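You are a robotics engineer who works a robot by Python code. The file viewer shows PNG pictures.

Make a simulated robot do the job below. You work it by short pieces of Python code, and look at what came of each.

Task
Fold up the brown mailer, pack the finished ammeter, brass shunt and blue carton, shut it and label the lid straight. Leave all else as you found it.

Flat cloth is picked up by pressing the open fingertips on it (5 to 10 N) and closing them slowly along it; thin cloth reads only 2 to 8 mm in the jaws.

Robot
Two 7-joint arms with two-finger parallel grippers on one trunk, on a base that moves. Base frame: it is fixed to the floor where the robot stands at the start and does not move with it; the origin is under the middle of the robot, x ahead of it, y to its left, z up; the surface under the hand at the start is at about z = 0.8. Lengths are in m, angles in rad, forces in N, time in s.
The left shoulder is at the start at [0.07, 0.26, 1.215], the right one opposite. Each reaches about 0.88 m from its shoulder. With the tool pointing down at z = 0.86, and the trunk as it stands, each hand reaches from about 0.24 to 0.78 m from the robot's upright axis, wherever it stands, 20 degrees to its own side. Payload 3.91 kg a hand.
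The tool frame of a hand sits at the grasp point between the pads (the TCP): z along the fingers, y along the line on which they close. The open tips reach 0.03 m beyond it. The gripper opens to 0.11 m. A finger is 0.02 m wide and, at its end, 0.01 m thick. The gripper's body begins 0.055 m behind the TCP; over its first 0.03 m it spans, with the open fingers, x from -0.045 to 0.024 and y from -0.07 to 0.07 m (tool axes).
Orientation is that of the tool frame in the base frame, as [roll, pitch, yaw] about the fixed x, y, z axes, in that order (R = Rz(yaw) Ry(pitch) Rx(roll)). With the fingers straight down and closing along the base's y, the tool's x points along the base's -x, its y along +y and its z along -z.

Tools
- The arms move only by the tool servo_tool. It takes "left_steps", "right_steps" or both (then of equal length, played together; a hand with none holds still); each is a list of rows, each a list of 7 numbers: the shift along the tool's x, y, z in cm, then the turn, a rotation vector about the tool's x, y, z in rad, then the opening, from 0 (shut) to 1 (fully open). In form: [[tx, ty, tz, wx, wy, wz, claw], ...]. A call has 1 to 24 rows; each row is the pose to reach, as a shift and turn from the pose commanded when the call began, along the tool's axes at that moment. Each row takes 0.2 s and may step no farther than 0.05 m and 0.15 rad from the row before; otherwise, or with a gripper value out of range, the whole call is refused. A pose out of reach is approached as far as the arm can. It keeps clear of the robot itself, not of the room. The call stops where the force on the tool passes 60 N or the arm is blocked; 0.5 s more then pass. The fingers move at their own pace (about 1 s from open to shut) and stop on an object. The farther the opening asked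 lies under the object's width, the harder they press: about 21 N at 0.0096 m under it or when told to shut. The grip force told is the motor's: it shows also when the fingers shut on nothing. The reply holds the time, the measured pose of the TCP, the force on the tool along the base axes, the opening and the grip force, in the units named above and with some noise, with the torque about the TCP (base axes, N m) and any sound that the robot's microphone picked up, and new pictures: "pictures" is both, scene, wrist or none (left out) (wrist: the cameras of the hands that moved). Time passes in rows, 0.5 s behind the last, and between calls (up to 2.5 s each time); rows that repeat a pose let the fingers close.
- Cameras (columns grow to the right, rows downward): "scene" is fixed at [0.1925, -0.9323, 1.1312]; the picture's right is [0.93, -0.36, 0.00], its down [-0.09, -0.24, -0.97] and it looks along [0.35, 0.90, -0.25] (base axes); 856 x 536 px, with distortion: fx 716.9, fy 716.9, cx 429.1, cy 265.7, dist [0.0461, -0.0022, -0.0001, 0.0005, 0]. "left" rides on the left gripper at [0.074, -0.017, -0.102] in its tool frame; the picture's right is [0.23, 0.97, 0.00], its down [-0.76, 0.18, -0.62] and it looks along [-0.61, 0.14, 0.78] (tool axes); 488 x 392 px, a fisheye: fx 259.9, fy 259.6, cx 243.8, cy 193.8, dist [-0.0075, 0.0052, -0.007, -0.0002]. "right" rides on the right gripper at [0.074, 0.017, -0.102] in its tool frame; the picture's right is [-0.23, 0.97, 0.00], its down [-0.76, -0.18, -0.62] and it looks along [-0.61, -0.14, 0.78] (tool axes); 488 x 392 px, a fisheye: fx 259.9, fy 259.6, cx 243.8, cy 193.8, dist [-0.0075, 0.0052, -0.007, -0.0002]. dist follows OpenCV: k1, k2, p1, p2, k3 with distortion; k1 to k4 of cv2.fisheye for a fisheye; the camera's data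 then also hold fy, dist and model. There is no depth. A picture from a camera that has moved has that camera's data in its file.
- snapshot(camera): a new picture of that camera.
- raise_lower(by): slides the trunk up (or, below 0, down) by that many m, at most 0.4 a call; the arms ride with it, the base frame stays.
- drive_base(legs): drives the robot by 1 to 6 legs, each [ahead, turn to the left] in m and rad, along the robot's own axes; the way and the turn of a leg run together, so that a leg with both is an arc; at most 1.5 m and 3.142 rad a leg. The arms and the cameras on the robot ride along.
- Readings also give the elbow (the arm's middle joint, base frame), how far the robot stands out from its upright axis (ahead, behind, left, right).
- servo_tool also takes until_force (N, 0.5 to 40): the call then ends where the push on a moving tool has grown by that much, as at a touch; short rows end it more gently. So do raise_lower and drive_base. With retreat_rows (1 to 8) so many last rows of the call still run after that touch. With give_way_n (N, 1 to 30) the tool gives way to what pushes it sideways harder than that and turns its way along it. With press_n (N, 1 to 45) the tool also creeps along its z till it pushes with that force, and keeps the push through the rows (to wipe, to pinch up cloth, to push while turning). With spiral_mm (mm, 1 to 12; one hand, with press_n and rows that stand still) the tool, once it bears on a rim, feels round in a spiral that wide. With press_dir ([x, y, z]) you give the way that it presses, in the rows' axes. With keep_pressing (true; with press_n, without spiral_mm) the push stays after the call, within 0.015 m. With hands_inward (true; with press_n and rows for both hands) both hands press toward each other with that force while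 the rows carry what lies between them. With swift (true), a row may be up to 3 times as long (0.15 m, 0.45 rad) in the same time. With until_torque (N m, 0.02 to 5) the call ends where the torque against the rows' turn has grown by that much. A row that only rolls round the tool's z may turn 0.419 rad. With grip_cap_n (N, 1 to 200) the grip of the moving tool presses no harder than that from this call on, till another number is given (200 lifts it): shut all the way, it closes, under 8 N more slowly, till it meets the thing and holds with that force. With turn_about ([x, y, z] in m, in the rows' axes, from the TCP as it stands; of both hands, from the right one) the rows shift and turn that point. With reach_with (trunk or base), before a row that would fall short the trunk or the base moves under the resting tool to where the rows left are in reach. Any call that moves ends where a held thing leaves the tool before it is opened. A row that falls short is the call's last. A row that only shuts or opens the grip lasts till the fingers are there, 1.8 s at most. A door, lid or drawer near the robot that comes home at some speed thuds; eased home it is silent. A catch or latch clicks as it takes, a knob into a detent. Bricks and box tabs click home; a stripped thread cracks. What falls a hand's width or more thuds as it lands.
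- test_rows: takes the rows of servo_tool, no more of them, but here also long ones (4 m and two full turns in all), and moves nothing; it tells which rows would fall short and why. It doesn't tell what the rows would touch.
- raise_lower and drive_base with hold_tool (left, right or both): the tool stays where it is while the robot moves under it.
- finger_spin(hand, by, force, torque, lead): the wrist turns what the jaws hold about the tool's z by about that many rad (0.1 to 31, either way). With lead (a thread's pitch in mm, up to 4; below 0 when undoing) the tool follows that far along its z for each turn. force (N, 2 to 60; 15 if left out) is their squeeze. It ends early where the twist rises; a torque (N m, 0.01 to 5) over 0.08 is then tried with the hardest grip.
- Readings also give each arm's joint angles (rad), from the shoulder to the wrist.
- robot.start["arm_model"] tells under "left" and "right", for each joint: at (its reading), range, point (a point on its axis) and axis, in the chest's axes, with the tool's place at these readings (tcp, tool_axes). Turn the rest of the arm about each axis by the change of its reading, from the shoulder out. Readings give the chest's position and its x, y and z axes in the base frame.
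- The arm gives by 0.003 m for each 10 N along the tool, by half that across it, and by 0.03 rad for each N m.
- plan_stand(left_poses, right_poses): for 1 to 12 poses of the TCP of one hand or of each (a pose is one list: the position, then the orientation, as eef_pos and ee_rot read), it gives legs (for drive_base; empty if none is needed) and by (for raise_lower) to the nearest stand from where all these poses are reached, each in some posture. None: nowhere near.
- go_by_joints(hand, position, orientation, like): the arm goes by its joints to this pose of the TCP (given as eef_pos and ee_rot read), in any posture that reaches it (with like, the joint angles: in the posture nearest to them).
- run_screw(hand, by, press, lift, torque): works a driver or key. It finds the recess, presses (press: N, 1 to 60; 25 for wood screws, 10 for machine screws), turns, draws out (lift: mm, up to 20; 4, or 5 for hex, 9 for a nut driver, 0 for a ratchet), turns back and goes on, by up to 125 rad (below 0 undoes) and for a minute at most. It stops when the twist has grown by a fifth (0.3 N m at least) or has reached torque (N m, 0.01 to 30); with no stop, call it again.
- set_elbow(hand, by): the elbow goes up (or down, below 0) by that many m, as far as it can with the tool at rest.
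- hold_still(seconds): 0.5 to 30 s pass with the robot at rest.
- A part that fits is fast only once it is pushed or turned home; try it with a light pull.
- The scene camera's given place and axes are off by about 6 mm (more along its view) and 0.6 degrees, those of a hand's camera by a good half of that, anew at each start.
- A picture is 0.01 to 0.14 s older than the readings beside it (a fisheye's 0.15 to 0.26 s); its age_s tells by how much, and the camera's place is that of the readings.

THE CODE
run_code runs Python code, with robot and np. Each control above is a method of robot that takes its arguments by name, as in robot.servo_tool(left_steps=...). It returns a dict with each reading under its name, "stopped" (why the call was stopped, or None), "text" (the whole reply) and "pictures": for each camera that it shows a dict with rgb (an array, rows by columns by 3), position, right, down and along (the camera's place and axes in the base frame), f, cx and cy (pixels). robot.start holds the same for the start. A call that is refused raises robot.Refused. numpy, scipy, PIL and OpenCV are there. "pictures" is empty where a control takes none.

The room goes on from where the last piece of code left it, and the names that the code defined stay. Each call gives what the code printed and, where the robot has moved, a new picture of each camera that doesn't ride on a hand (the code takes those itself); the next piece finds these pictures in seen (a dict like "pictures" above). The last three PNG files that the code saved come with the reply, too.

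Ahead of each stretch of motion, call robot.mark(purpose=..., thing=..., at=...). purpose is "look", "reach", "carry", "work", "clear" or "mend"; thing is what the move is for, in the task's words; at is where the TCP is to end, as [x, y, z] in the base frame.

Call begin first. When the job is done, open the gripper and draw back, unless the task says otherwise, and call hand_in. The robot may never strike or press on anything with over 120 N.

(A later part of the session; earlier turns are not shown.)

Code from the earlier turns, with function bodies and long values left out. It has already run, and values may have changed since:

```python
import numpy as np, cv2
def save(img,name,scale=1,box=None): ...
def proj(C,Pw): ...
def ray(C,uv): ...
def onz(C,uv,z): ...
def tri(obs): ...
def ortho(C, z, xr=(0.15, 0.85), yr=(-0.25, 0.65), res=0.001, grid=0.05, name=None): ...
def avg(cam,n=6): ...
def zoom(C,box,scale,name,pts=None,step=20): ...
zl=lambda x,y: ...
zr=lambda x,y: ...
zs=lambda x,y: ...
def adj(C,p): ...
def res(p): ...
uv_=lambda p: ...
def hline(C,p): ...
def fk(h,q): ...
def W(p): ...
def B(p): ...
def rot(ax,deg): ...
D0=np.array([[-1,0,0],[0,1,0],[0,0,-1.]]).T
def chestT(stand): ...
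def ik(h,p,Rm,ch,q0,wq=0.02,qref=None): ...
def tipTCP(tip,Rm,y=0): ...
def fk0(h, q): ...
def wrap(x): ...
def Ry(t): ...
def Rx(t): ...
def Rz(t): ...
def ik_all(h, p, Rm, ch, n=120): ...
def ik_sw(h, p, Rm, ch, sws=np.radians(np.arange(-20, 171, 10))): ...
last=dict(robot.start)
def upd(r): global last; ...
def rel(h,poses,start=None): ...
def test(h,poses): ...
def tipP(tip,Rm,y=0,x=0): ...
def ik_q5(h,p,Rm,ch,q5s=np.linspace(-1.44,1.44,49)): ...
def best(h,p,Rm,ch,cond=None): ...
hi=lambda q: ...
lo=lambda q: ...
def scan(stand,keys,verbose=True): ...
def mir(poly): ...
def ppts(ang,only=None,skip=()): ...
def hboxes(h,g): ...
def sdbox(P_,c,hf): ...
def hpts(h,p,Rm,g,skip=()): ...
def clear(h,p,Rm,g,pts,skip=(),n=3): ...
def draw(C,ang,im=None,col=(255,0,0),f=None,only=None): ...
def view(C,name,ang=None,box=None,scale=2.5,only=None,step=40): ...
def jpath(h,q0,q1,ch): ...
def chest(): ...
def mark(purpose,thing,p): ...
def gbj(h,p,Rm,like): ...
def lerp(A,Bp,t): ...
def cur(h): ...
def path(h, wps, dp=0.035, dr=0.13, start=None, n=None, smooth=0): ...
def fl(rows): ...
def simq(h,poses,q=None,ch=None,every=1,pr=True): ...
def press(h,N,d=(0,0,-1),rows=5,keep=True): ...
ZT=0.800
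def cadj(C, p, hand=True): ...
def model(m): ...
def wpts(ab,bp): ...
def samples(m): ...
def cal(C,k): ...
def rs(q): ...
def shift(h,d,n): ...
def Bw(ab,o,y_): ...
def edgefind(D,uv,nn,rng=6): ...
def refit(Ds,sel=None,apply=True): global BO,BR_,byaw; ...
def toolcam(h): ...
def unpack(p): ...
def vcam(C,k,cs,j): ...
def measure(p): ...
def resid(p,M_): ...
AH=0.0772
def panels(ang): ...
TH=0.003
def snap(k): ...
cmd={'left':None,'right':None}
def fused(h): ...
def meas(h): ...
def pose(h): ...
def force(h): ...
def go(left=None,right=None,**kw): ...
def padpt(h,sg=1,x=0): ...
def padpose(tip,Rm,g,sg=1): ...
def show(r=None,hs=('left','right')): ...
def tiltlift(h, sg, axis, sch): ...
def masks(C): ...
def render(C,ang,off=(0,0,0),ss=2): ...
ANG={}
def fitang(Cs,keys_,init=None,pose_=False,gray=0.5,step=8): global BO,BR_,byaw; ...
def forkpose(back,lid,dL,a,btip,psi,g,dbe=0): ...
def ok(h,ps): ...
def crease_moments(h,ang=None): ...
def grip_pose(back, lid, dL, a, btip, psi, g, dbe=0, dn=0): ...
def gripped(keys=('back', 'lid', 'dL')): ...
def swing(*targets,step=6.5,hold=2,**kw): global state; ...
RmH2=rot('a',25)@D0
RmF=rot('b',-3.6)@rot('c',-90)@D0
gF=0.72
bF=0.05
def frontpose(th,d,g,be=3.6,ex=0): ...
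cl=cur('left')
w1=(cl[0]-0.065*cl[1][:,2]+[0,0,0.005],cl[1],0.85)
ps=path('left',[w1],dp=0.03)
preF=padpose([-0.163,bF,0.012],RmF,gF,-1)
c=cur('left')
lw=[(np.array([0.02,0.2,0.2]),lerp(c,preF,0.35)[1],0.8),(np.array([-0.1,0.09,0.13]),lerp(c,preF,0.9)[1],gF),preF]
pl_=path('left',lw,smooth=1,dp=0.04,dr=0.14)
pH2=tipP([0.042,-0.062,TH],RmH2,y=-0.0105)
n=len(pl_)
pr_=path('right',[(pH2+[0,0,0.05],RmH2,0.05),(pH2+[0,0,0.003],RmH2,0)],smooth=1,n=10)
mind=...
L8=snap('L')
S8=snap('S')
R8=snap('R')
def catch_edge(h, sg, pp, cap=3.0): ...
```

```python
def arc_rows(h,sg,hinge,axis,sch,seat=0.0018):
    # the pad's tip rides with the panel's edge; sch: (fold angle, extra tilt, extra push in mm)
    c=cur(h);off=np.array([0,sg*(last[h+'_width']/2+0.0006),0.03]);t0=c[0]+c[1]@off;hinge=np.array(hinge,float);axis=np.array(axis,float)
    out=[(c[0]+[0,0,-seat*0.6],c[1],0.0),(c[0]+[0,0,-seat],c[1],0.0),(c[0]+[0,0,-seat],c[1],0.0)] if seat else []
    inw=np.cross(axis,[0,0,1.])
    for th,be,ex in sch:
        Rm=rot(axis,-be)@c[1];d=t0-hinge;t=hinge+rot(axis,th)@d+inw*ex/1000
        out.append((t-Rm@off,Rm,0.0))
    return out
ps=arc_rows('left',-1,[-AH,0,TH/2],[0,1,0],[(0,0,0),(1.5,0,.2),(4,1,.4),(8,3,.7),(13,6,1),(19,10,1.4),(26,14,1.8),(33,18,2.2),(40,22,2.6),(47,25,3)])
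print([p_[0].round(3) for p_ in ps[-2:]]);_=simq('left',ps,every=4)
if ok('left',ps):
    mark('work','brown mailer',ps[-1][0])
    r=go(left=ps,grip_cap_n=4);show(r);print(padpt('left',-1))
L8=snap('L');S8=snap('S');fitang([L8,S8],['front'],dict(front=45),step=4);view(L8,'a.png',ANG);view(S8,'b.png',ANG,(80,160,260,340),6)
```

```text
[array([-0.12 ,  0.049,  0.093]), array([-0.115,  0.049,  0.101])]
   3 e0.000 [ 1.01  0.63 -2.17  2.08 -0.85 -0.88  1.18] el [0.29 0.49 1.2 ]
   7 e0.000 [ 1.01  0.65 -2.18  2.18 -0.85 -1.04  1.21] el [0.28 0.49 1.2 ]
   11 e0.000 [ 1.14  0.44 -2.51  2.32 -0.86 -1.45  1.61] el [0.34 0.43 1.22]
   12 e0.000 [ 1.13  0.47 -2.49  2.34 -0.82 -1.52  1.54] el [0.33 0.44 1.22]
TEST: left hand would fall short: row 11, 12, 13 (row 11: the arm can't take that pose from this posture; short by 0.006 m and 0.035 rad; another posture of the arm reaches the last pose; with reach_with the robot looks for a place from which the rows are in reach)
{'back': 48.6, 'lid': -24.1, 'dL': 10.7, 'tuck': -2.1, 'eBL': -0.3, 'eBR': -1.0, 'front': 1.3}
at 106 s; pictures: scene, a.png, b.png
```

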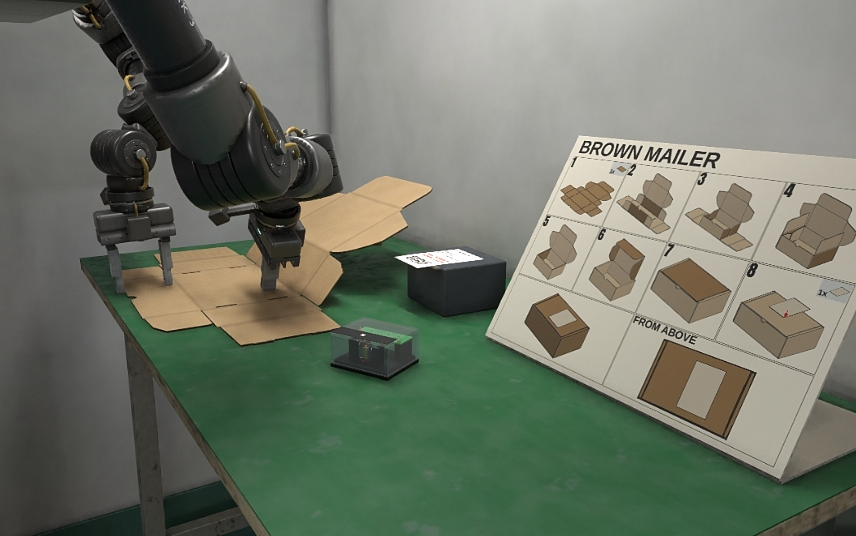

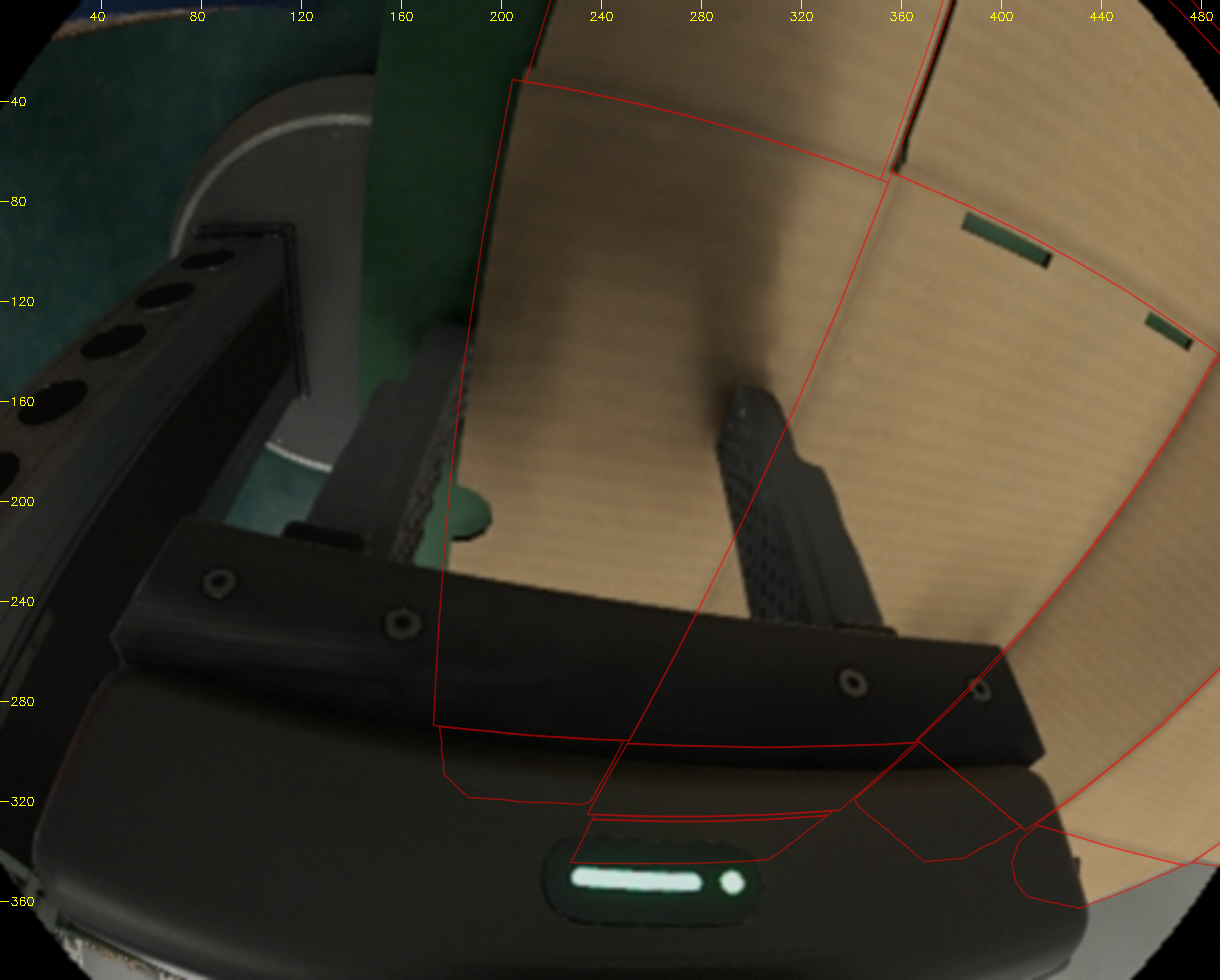

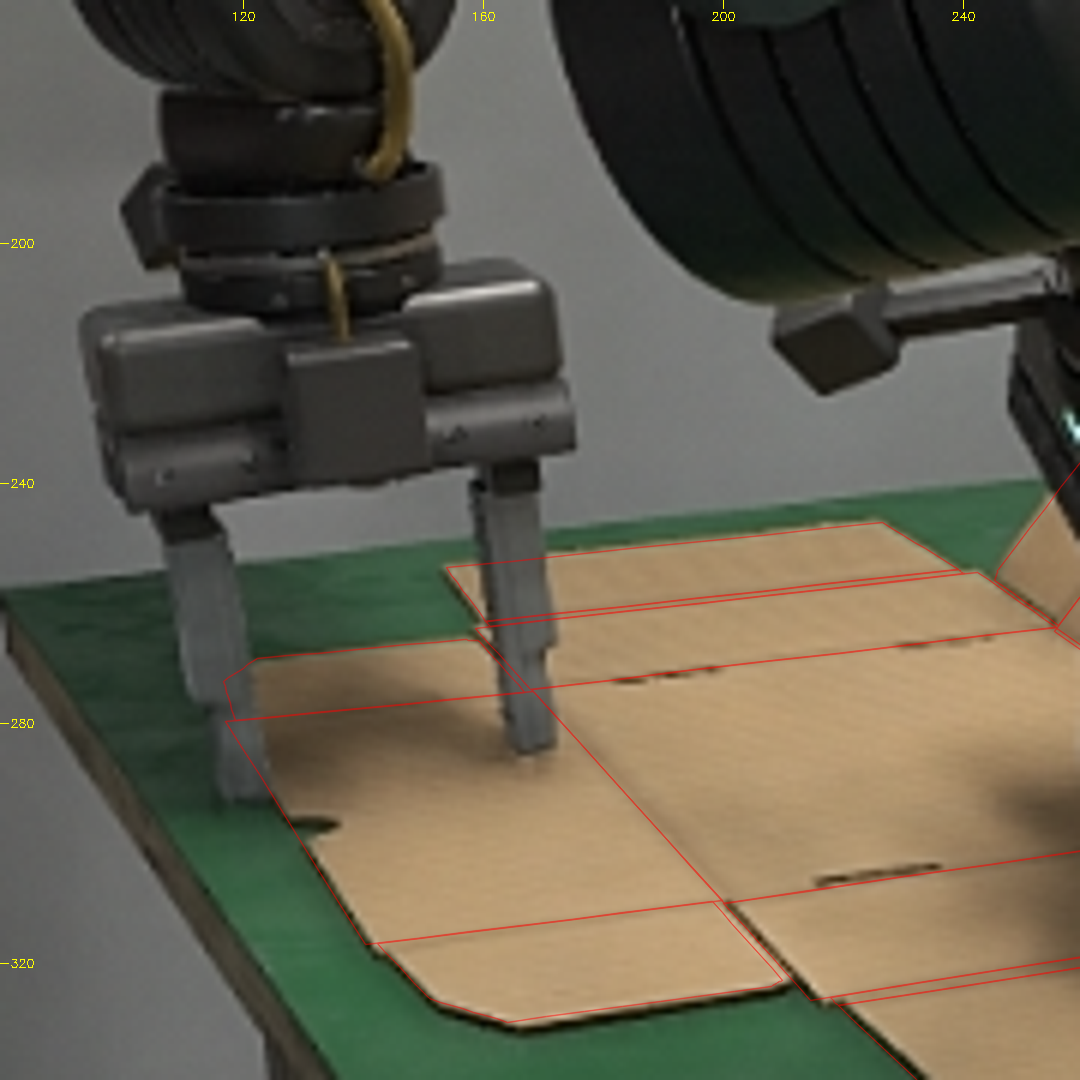

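```python
ps=arc_rows('left',-1,[-AH,0,TH/2],[0,1,0],[(0,0,0),(1.5,0,.2),(4,1,.4),(8,2.5,.7),(13,4.5,1),(19,6.5,1.4),(26,8,1.8),(33,9,2.2),(40,10,2.6),(47,10,3),(54,10,3.4)])
if ok('left',ps):
    mark('work','brown mailer',ps[-1][0])
    r=go(left=ps,grip_cap_n=4.5);show(r);print(padpt('left',-1))
L8=snap('L');S8=snap('S');fitang([L8,S8],['front'],dict(front=50),step=4);view(L8,'a.png',ANG);view(S8,'b.png',ANG,(80,160,260,340),6)
```

```text
> right_still pressing with: 36
l p [-0.0961  0.0489  0.1012] z [ 0.239  0.001 -0.971] x [0. 1. 0.] F [0.4 0.2 0.3] M [-0.01 -0.01  0.02] w 0.0251 g 0.9 
   q [ 1.14  0.6  -2.19  2.31 -1.09 -1.06  1.51] el [0.32 0.48 1.23]
r p [ 0.0442 -0.0628  0.0313] z [ 0.004  0.432 -0.902] x [-1.   -0.01 -0.01] F [-3.  -4.4 35.5] M [0.03 0.19 0.05] w 0.0 g 16.5 
   q [ 0.44 -0.12 -0.81  1.16 -0.93 -0.94  1.83] el [ 0.26 -0.17  1.05]
t 112.6 chest z 1.3827
[-0.1017  0.049   0.0689]
{'back': 48.6, 'lid': -24.1, 'dL': 10.7, 'tuck': -2.1, 'eBL': -0.3, 'eBR': -1.0, 'front': 1.3}
at 113 s; pictures: scene, a.png, b.png
```

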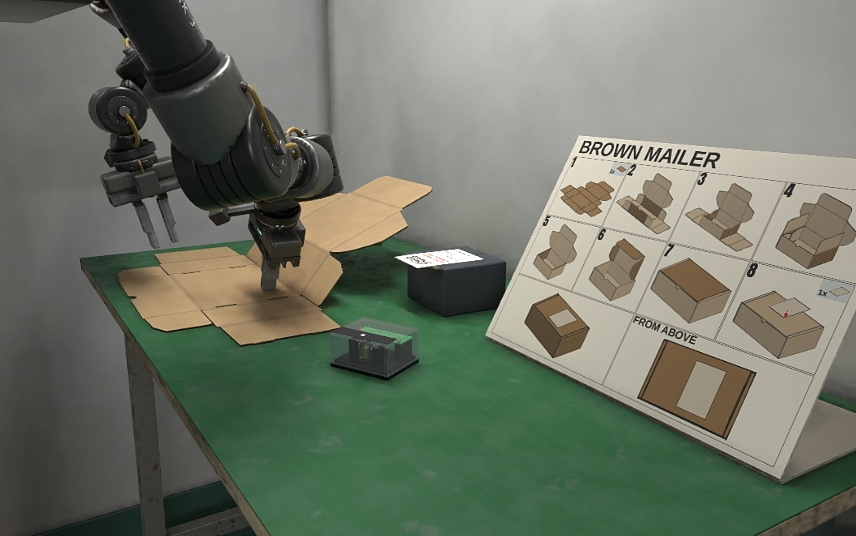

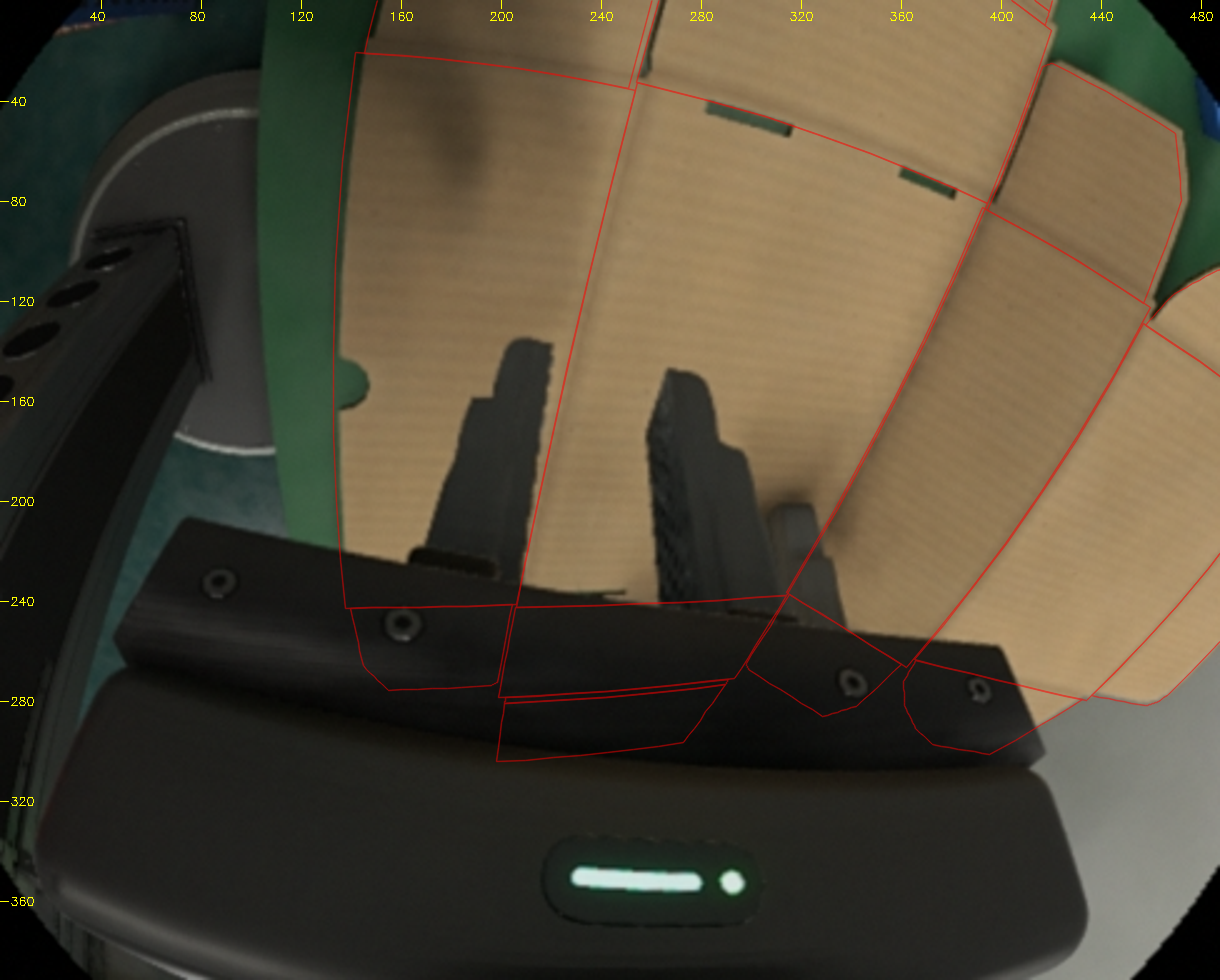

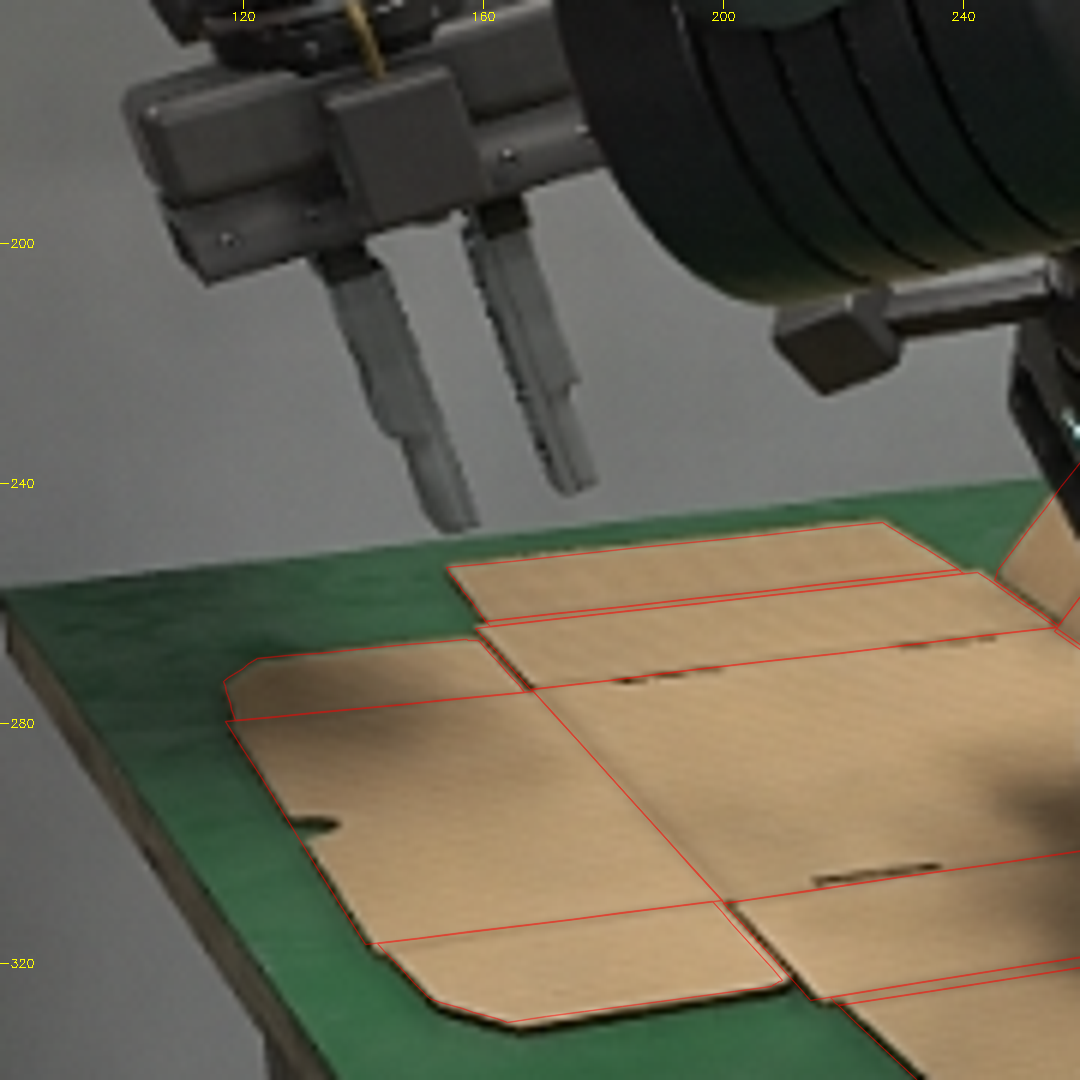

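```python
refit([L8,snap('R')],sel=lambda ab:ab[:,0]<0.075)
bF=0.034;gF=0.8;RmF=rot('b',-3.4)@rot('c',-90)@D0
pp=padpose([-0.1625,bF,0.0008],RmF,gF,-1)
c=cur('left');ps=path('left',[(pp[0]+[-0.002,0,0.03],RmF,gF),(pp[0]+[0,0,0.010],RmF,gF)],start=(c[0],c[1],0.15),dp=0.02)
mark('mend','brown mailer',pp[0])
if ok('left',ps):
    r=go(left=ps,grip_cap_n=200);print(padpt('left',-1),last['left_width'])
    L8=snap('L');view(L8,'a.png',ANG,(100,20,300,240),5)
    print([B(onz(L8,e,ZT+TH)).round(4) for e in [edgefind(L8,proj(L8,W([-0.159,b_,TH])),np.array([1.,0.15]),7) for b_ in(0.05,0.07,0.09)] if e is not None])
```

```text
refit [11, 27] cost 21.7 shift [ 0.0021 -0.0018] yaw -0.22
[-0.1623  0.0334  0.011 ] 0.0874
[array([-0.1558,  0.05  ,  0.003 ])]
at 115 s; pictures: scene, a.png
```

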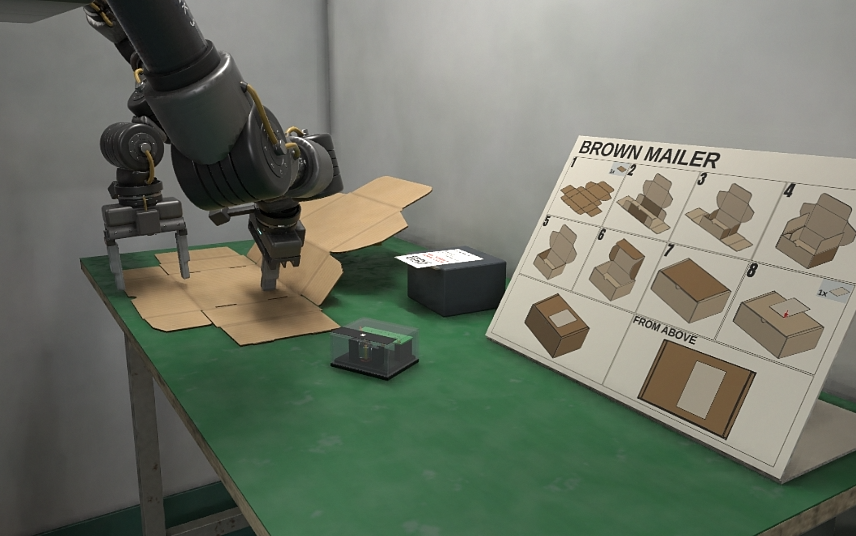

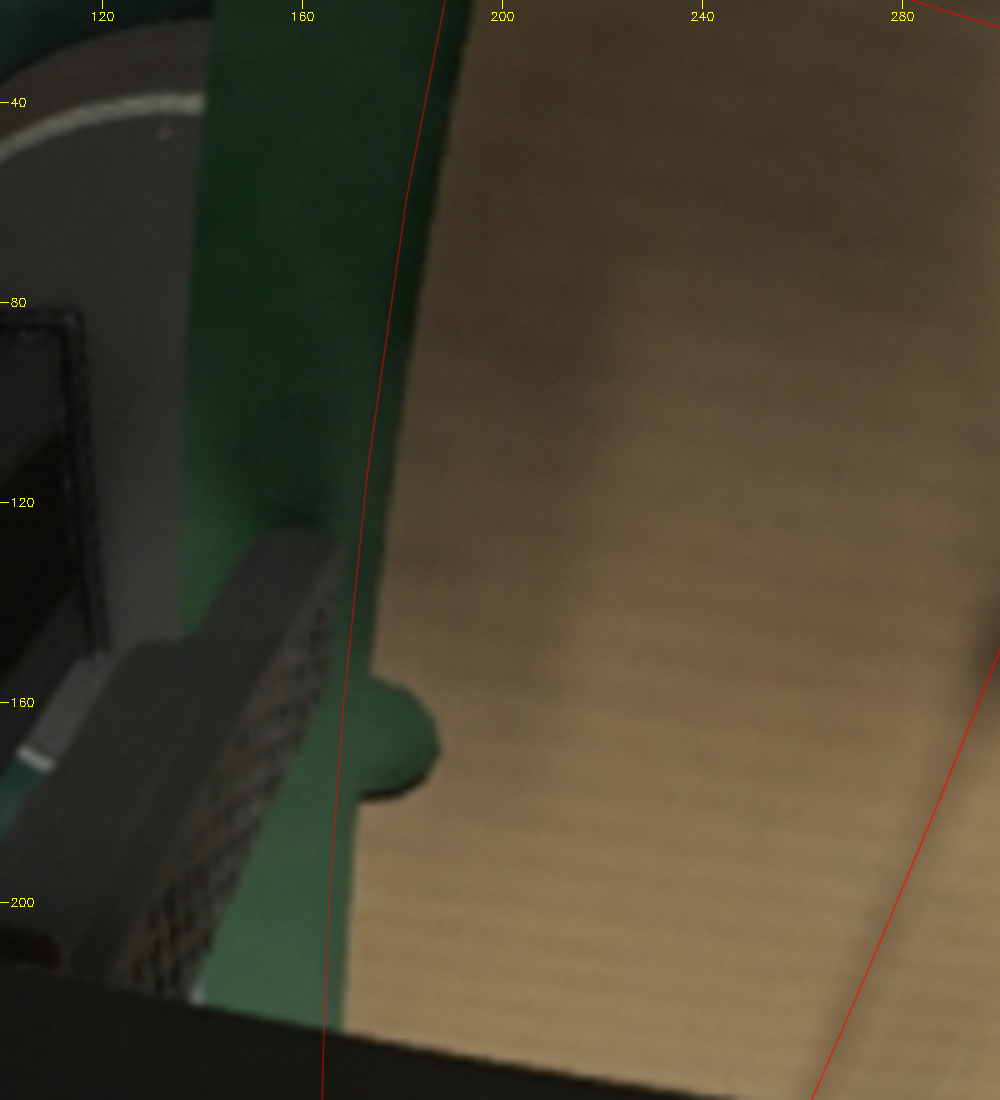

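```python
def catch_edge(h,sg,pp,cap=3.0,purpose='reach'):
    mark(purpose,'brown mailer',pp[0])
    r=go(**{h:path(h,[(pp[0]+[0,0,0.002],pp[1],pp[2])],dp=0.012)})
    r=go(**{h:shift(h,[0,0,-0.005],7)},until_force=2.5);print('down',r['stopped'] is not None,padpt(h,sg),force(h).round(1))
    c=cur(h);c=(c[0]+[0,0,(force(h)[2]-1.5)*0.0003],c[1],0.0)
    r=go(**{h:[c]},grip_cap_n=cap);show(r,[h]);print(padpt(h,sg));return r
r=catch_edge('left',-1,padpose([-0.160,bF,0.0008],RmF,gF,-1),5,'mend')
print(force('left'))
```

```text
down True [-0.1595  0.0341  0.0029] [ 0.1 -0.5 -0.1]
  > right_still pressing with: 36
l p [-0.1175  0.034   0.0354] z [ 0.06  -0.    -0.998] x [ 0.  1. -0.] F [-0.4 -0.4  0.8] M [-0.02 -0.02  0.  ] w 0.0051 g 0.1 
   q [ 1.02  0.58 -2.15  2.07 -0.91 -0.86  1.25] el [0.3  0.47 1.19]
t 122.1 chest z 1.3819
[-0.1188  0.034   0.0052]
[-0.37441404 -0.44700573  0.8       ]
at 122 s; pictures: scene
```

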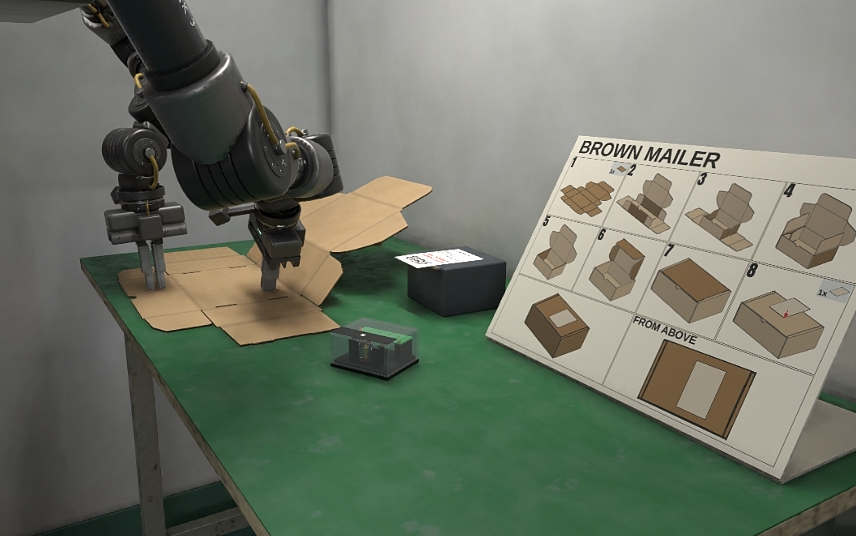

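```python
def catch_edge(h,sg,pp,cap=3.0,purpose='reach'):
    mark(purpose,'brown mailer',pp[0])
    r=go(**{h:path(h,[(pp[0]+[0,0,0.002],pp[1],pp[2])],dp=0.012)})
    r=go(**{h:shift(h,[0,0,-0.005],7)},until_force=3.0);t=padpt(h,sg);print('down',r['stopped'] is not None,t,force(h).round(1))
    if t[2]>0.0019: print('too high');return None
    c=cur(h);c=(c[0]+[0,0,(force(h)[2]-1.5)*0.0003],c[1],0.0)
    r=go(**{h:[c]},grip_cap_n=cap);show(r,[h]);print(padpt(h,sg));return r
pp=padpose([-0.1645,bF,0.0008],RmF,gF,-1);cmd['left']=None
c=cur('left');mark('mend','brown mailer',pp[0])
r=go(left=[(pp[0]+[0.002,0,0.007],RmF,0.4),(pp[0]+[0,0,0.007],RmF,gF),(pp[0]+[0,0,0.006],RmF,gF)],grip_cap_n=200);print(padpt('left',-1),last['left_width'])
if last['left_width']>0.083: r=catch_edge('left',-1,pp,5,'mend')
```

```text
[-0.1647  0.0337  0.0058] 0.088
down True [-0.1638  0.0342  0.0008] [-0.2  0.8  0.4]
  > right_still pressing with: 36
l p [-0.1249  0.0346  0.0328] z [ 0.046  0.    -0.999] x [0.01 1.   0.  ] F [-6.7  1.   0.2] M [0.01 0.21 0.02] w 0.073 g 3.1 
   q [ 1.01  0.58 -2.15  2.07 -0.91 -0.86  1.24] el [0.3  0.47 1.19]
t 130.5 chest z 1.3819
[-0.1606  0.0348  0.0011]
at 131 s; pictures: scene
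```

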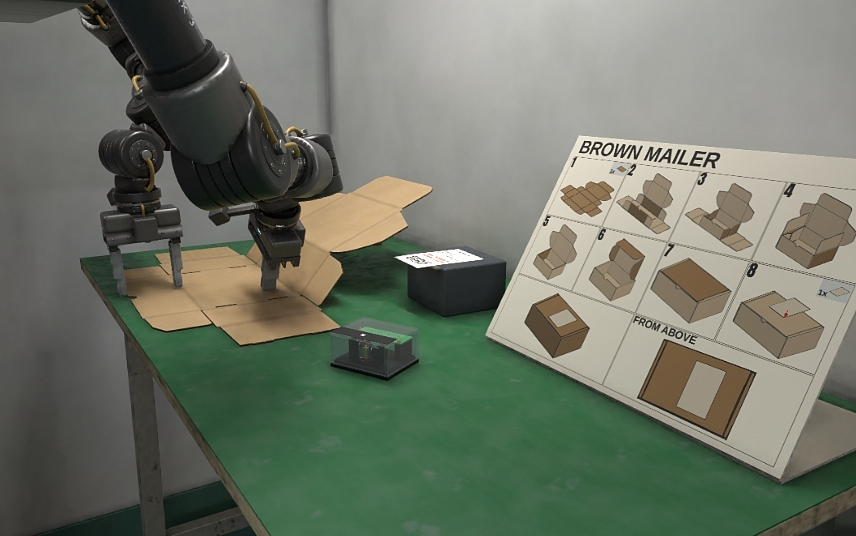

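```python
c=cur('left')
ps=[(c[0]+[0.0002,0,-0.001],c[1],0.),(c[0]+[0.0004,0,-0.0016],c[1],0.)]+arc_rows('left',-1,[-AH,0,TH/2],[0,1,0],[(0,0,.6),(1,.3,.8),(2.2,.8,1),(3.6,1.4,1.2),(5.2,2,1.4),(7,2.8,1.6),(9,3.6,1.8)],seat=0)
mark('work','brown mailer',ps[-1][0])
r=go(left=ps);show(r);print(padpt('left',-1))
L8=snap('L');S8=snap('S');view(L8,'a.png',dict(ANG,front=9),(100,60,260,220),6);view(S8,'b.png',dict(ANG,front=9),(90,230,220,340),8)
```

```text
> right_still pressing with: 36
l p [-0.1201  0.0343  0.0478] z [ 0.122  0.    -0.993] x [-0.  1. -0.] F [-0.6  0.9 -0.2] M [ 0.02 -0.   -0.02] w 0.0564 g 0.1 
   q [ 1.02  0.59 -2.15  2.13 -0.93 -0.96  1.3 ] el [0.3  0.47 1.2 ]
r p [ 0.0428 -0.061   0.0305] z [ 0.002  0.434 -0.901] x [-1.   -0.01 -0.01] F [-1.8 -5.7 35.5] M [ 0.03  0.13 -0.01] w 0.0 g 16.3 
   q [ 0.44 -0.12 -0.81  1.16 -0.93 -0.94  1.83] el [ 0.26 -0.17  1.05]
t 134.2 chest z 1.3818
[-0.145   0.0341  0.0145]
at 135 s; pictures: scene, a.png, b.png
```

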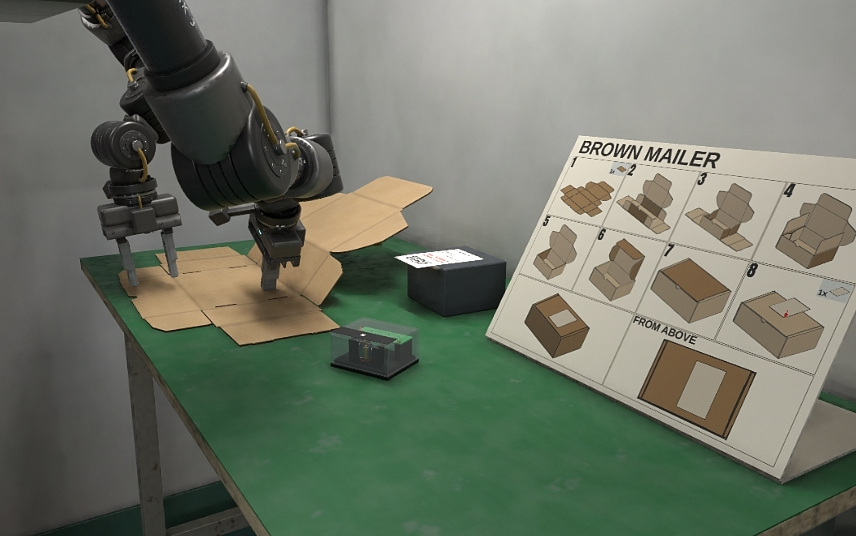

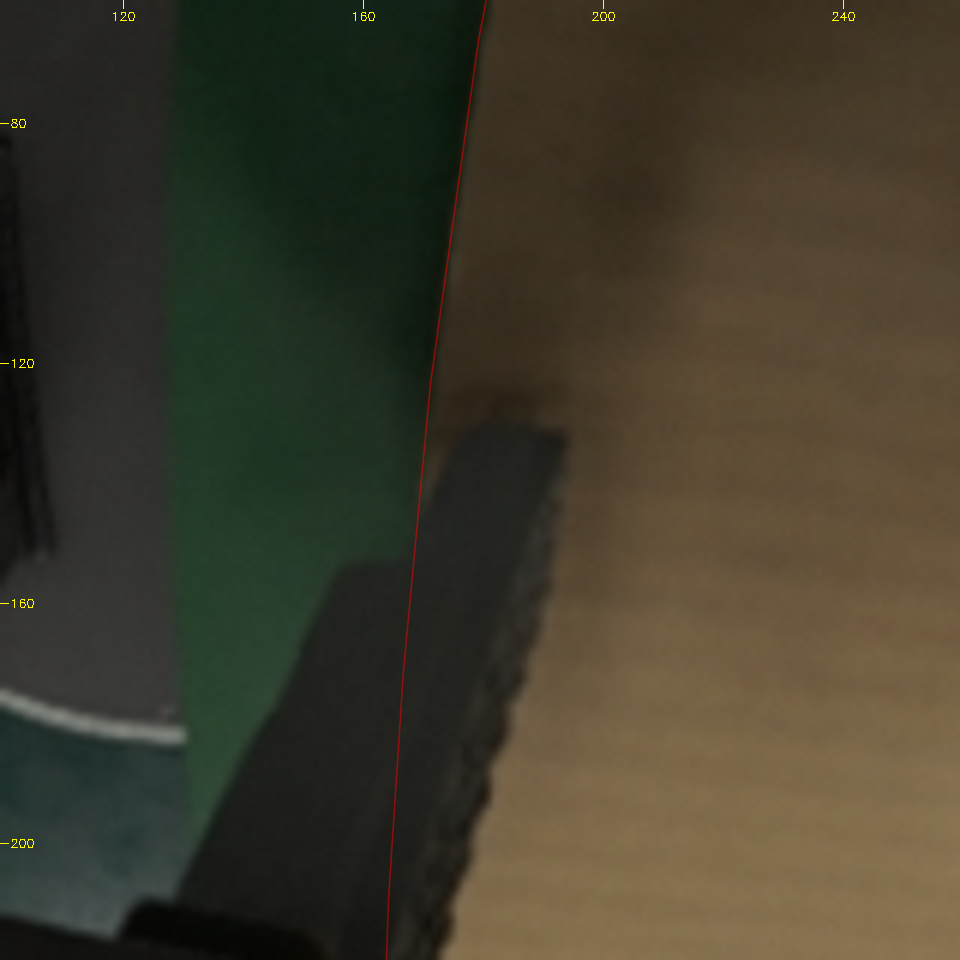

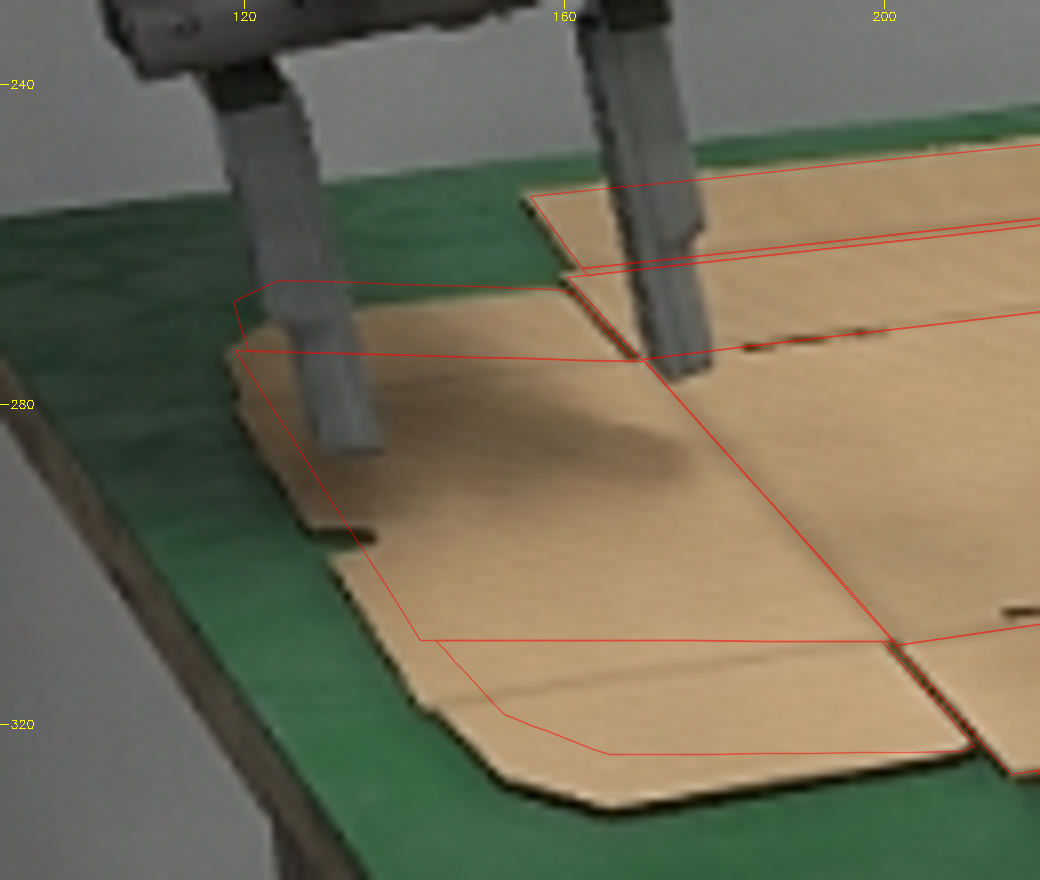

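```python
bF=-0.028;gF=0.98;RmF=rot('b',-2.6)@rot('c',-90)@D0
pp=padpose([-0.1645,bF,0.0008],RmF,gF,-1);cmd['left']=None
c=cur('left');ps=path('left',[(pp[0]+[0,0.01,0.012],RmF,gF),(pp[0]+[0,0,0.008],RmF,gF)],start=(c[0],c[1],0.1),dp=0.02)
pr0=hpts('right',*meas('right'),0)
print(clear('left',*pp,{'R':pr0},n=2))
e=padpose([-0.128,bF,0.065],rot('b',-12)@RmF,0.9,-1);print(clear('left',*e,{'R':pr0},n=2),ok('left',ps+[e]))
if ok('left',ps):
    mark('mend','brown mailer',pp[0])
    r=go(left=ps+[ps[-1]],grip_cap_n=200);print(padpt('left',-1),last['left_width'])
    if last['left_width']>0.1: r=catch_edge('left',-1,pp,9,'mend')
```

```text
[(0.0172, 'body', 'R'), (0.0231, 'flange', 'R')]
[(0.0175, 'aux', 'R'), (0.0299, 'fin+', 'R')] True
[-0.1643 -0.0285  0.0086] 0.108
down True [-0.1652 -0.0274  0.0008] [ 0.5 -0.6 -0.5]
  > right_still pressing with: 36
l p [-0.1196 -0.0273  0.0326] z [ 0.02   0.002 -1.   ] x [0.01 1.   0.  ] F [-14.4   0.5   2.2] M [-0.05  0.37  0.01] w 0.0804 g 8.1 
   q [ 1.    0.37 -2.12  2.01 -1.07 -0.8   1.48] el [0.34 0.4  1.18]
t 145.7 chest z 1.3845
[-0.1597 -0.0269  0.0018]
at 146 s; pictures: scene
```

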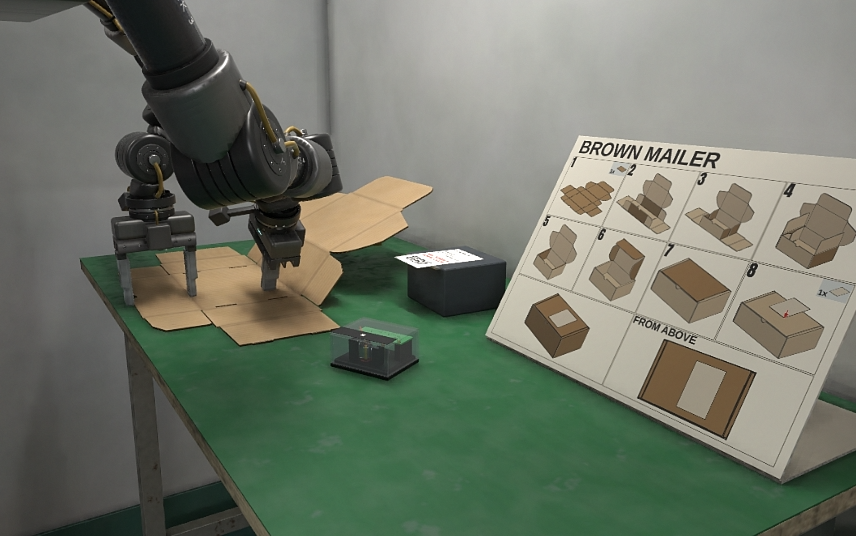

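```python
c=cur('left');off=np.array([0,-(last['left_width']/2+0.0006),0.03]);t0=c[0]+c[1]@off
ps=[]
for be,dz_ in((1.0,0.0008),(1.9,0.002),(2.2,0.0035)):
    Rm=rot('b',-be)@c[1];ps.append((t0+[0,0,-dz_]-Rm@off,Rm,0.))
r=go(left=ps);show(r);print(padpt('left',-1),padpt('left',1))
```

```text
> right_still pressing with: 36
l p [-0.1218 -0.0261  0.0324] z [ 0.047 -0.003 -0.999] x [ 0.01  1.   -0.  ] F [-15.8   0.3   8.2] M [ 0.09  0.85 -0.07] w 0.0776 g 7.7 
   q [ 1.    0.38 -2.12  2.02 -1.06 -0.84  1.48] el [0.33 0.4  1.17]
r p [ 0.0427 -0.0609  0.0307] z [ 0.007  0.435 -0.901] x [-1.   -0.01 -0.01] F [ 2.3 -3.1 35. ] M [ 0.07  0.03 -0.03] w 0.0 g 15.9 
   q [ 0.44 -0.12 -0.81  1.15 -0.92 -0.93  1.82] el [ 0.26 -0.18  1.05]
t 149.3 chest z 1.3845
[-0.1597 -0.026   0.0006] [-0.081  -0.0264  0.0043]
at 149 s; pictures: scene
```

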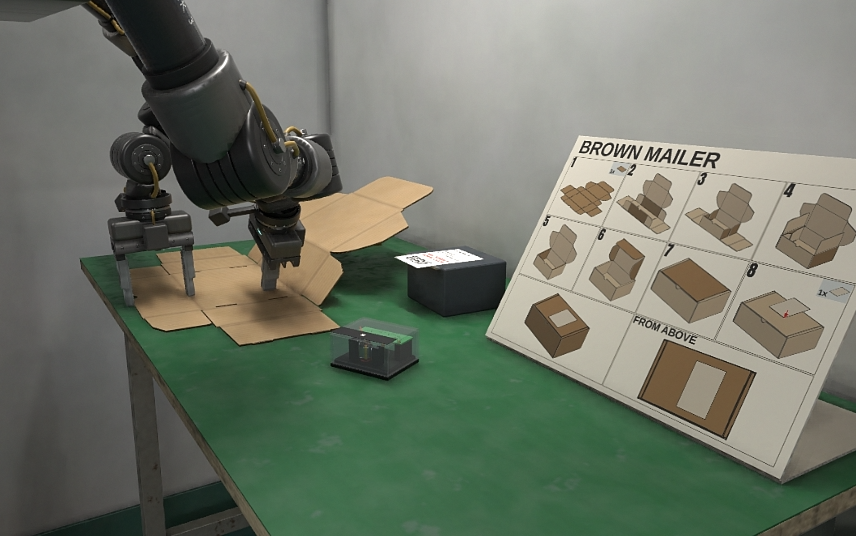

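```python
cmd['left']=None
ps=arc_rows('left',-1,[-AH,0,TH/2],[0,1,0],[(0,0,0),(1.2,.3,.1),(3,1,.2),(5.5,2,.3),(8.5,3,.4),(12,4.5,.5),(16,6,.6),(20,7.5,.7),(25,9,.8),(30,10,.9),(35,10,1)],seat=0)
ps=[(p_[0]+[0,0,0.002],p_[1],0.) for p_ in ps]
if ok('left',ps):
    mark('work','brown mailer',ps[-1][0])
    r=go(left=ps);show(r);print(padpt('left',-1))
L8=snap('L');S8=snap('S');fitang([L8,S8],['front'],dict(front=33),step=4);view(L8,'a.png',ANG);view(S8,'b.png',ANG,(90,200,240,340),7)
```

```text
> right_still pressing with: 36
l p [-0.1051 -0.0277  0.0863] z [ 0.254 -0.001 -0.967] x [0. 1. 0.] F [0.3 0.2 0.2] M [-0.05  0.01 -0.01] w 0.0529 g 0.4 
   q [ 1.14  0.18 -2.3   2.23 -1.35 -1.05  2.09] el [0.38 0.34 1.21]
r p [ 0.0439 -0.0612  0.031 ] z [ 0.001  0.434 -0.901] x [-1.   -0.02 -0.01] F [-0.5 -4.7 34.8] M [-0.01  0.09  0.04] w 0.0 g 16.4 
   q [ 0.44 -0.12 -0.81  1.15 -0.93 -0.93  1.83] el [ 0.26 -0.17  1.05]
t 154.4 chest z 1.3838
[-0.1237 -0.0276  0.0504]
{'back': 48.6, 'lid': -24.1, 'dL': 10.7, 'tuck': -2.1, 'eBL': -0.3, 'eBR': -1.0, 'front': 1.6}
at 155 s; pictures: scene, a.png, b.png
```

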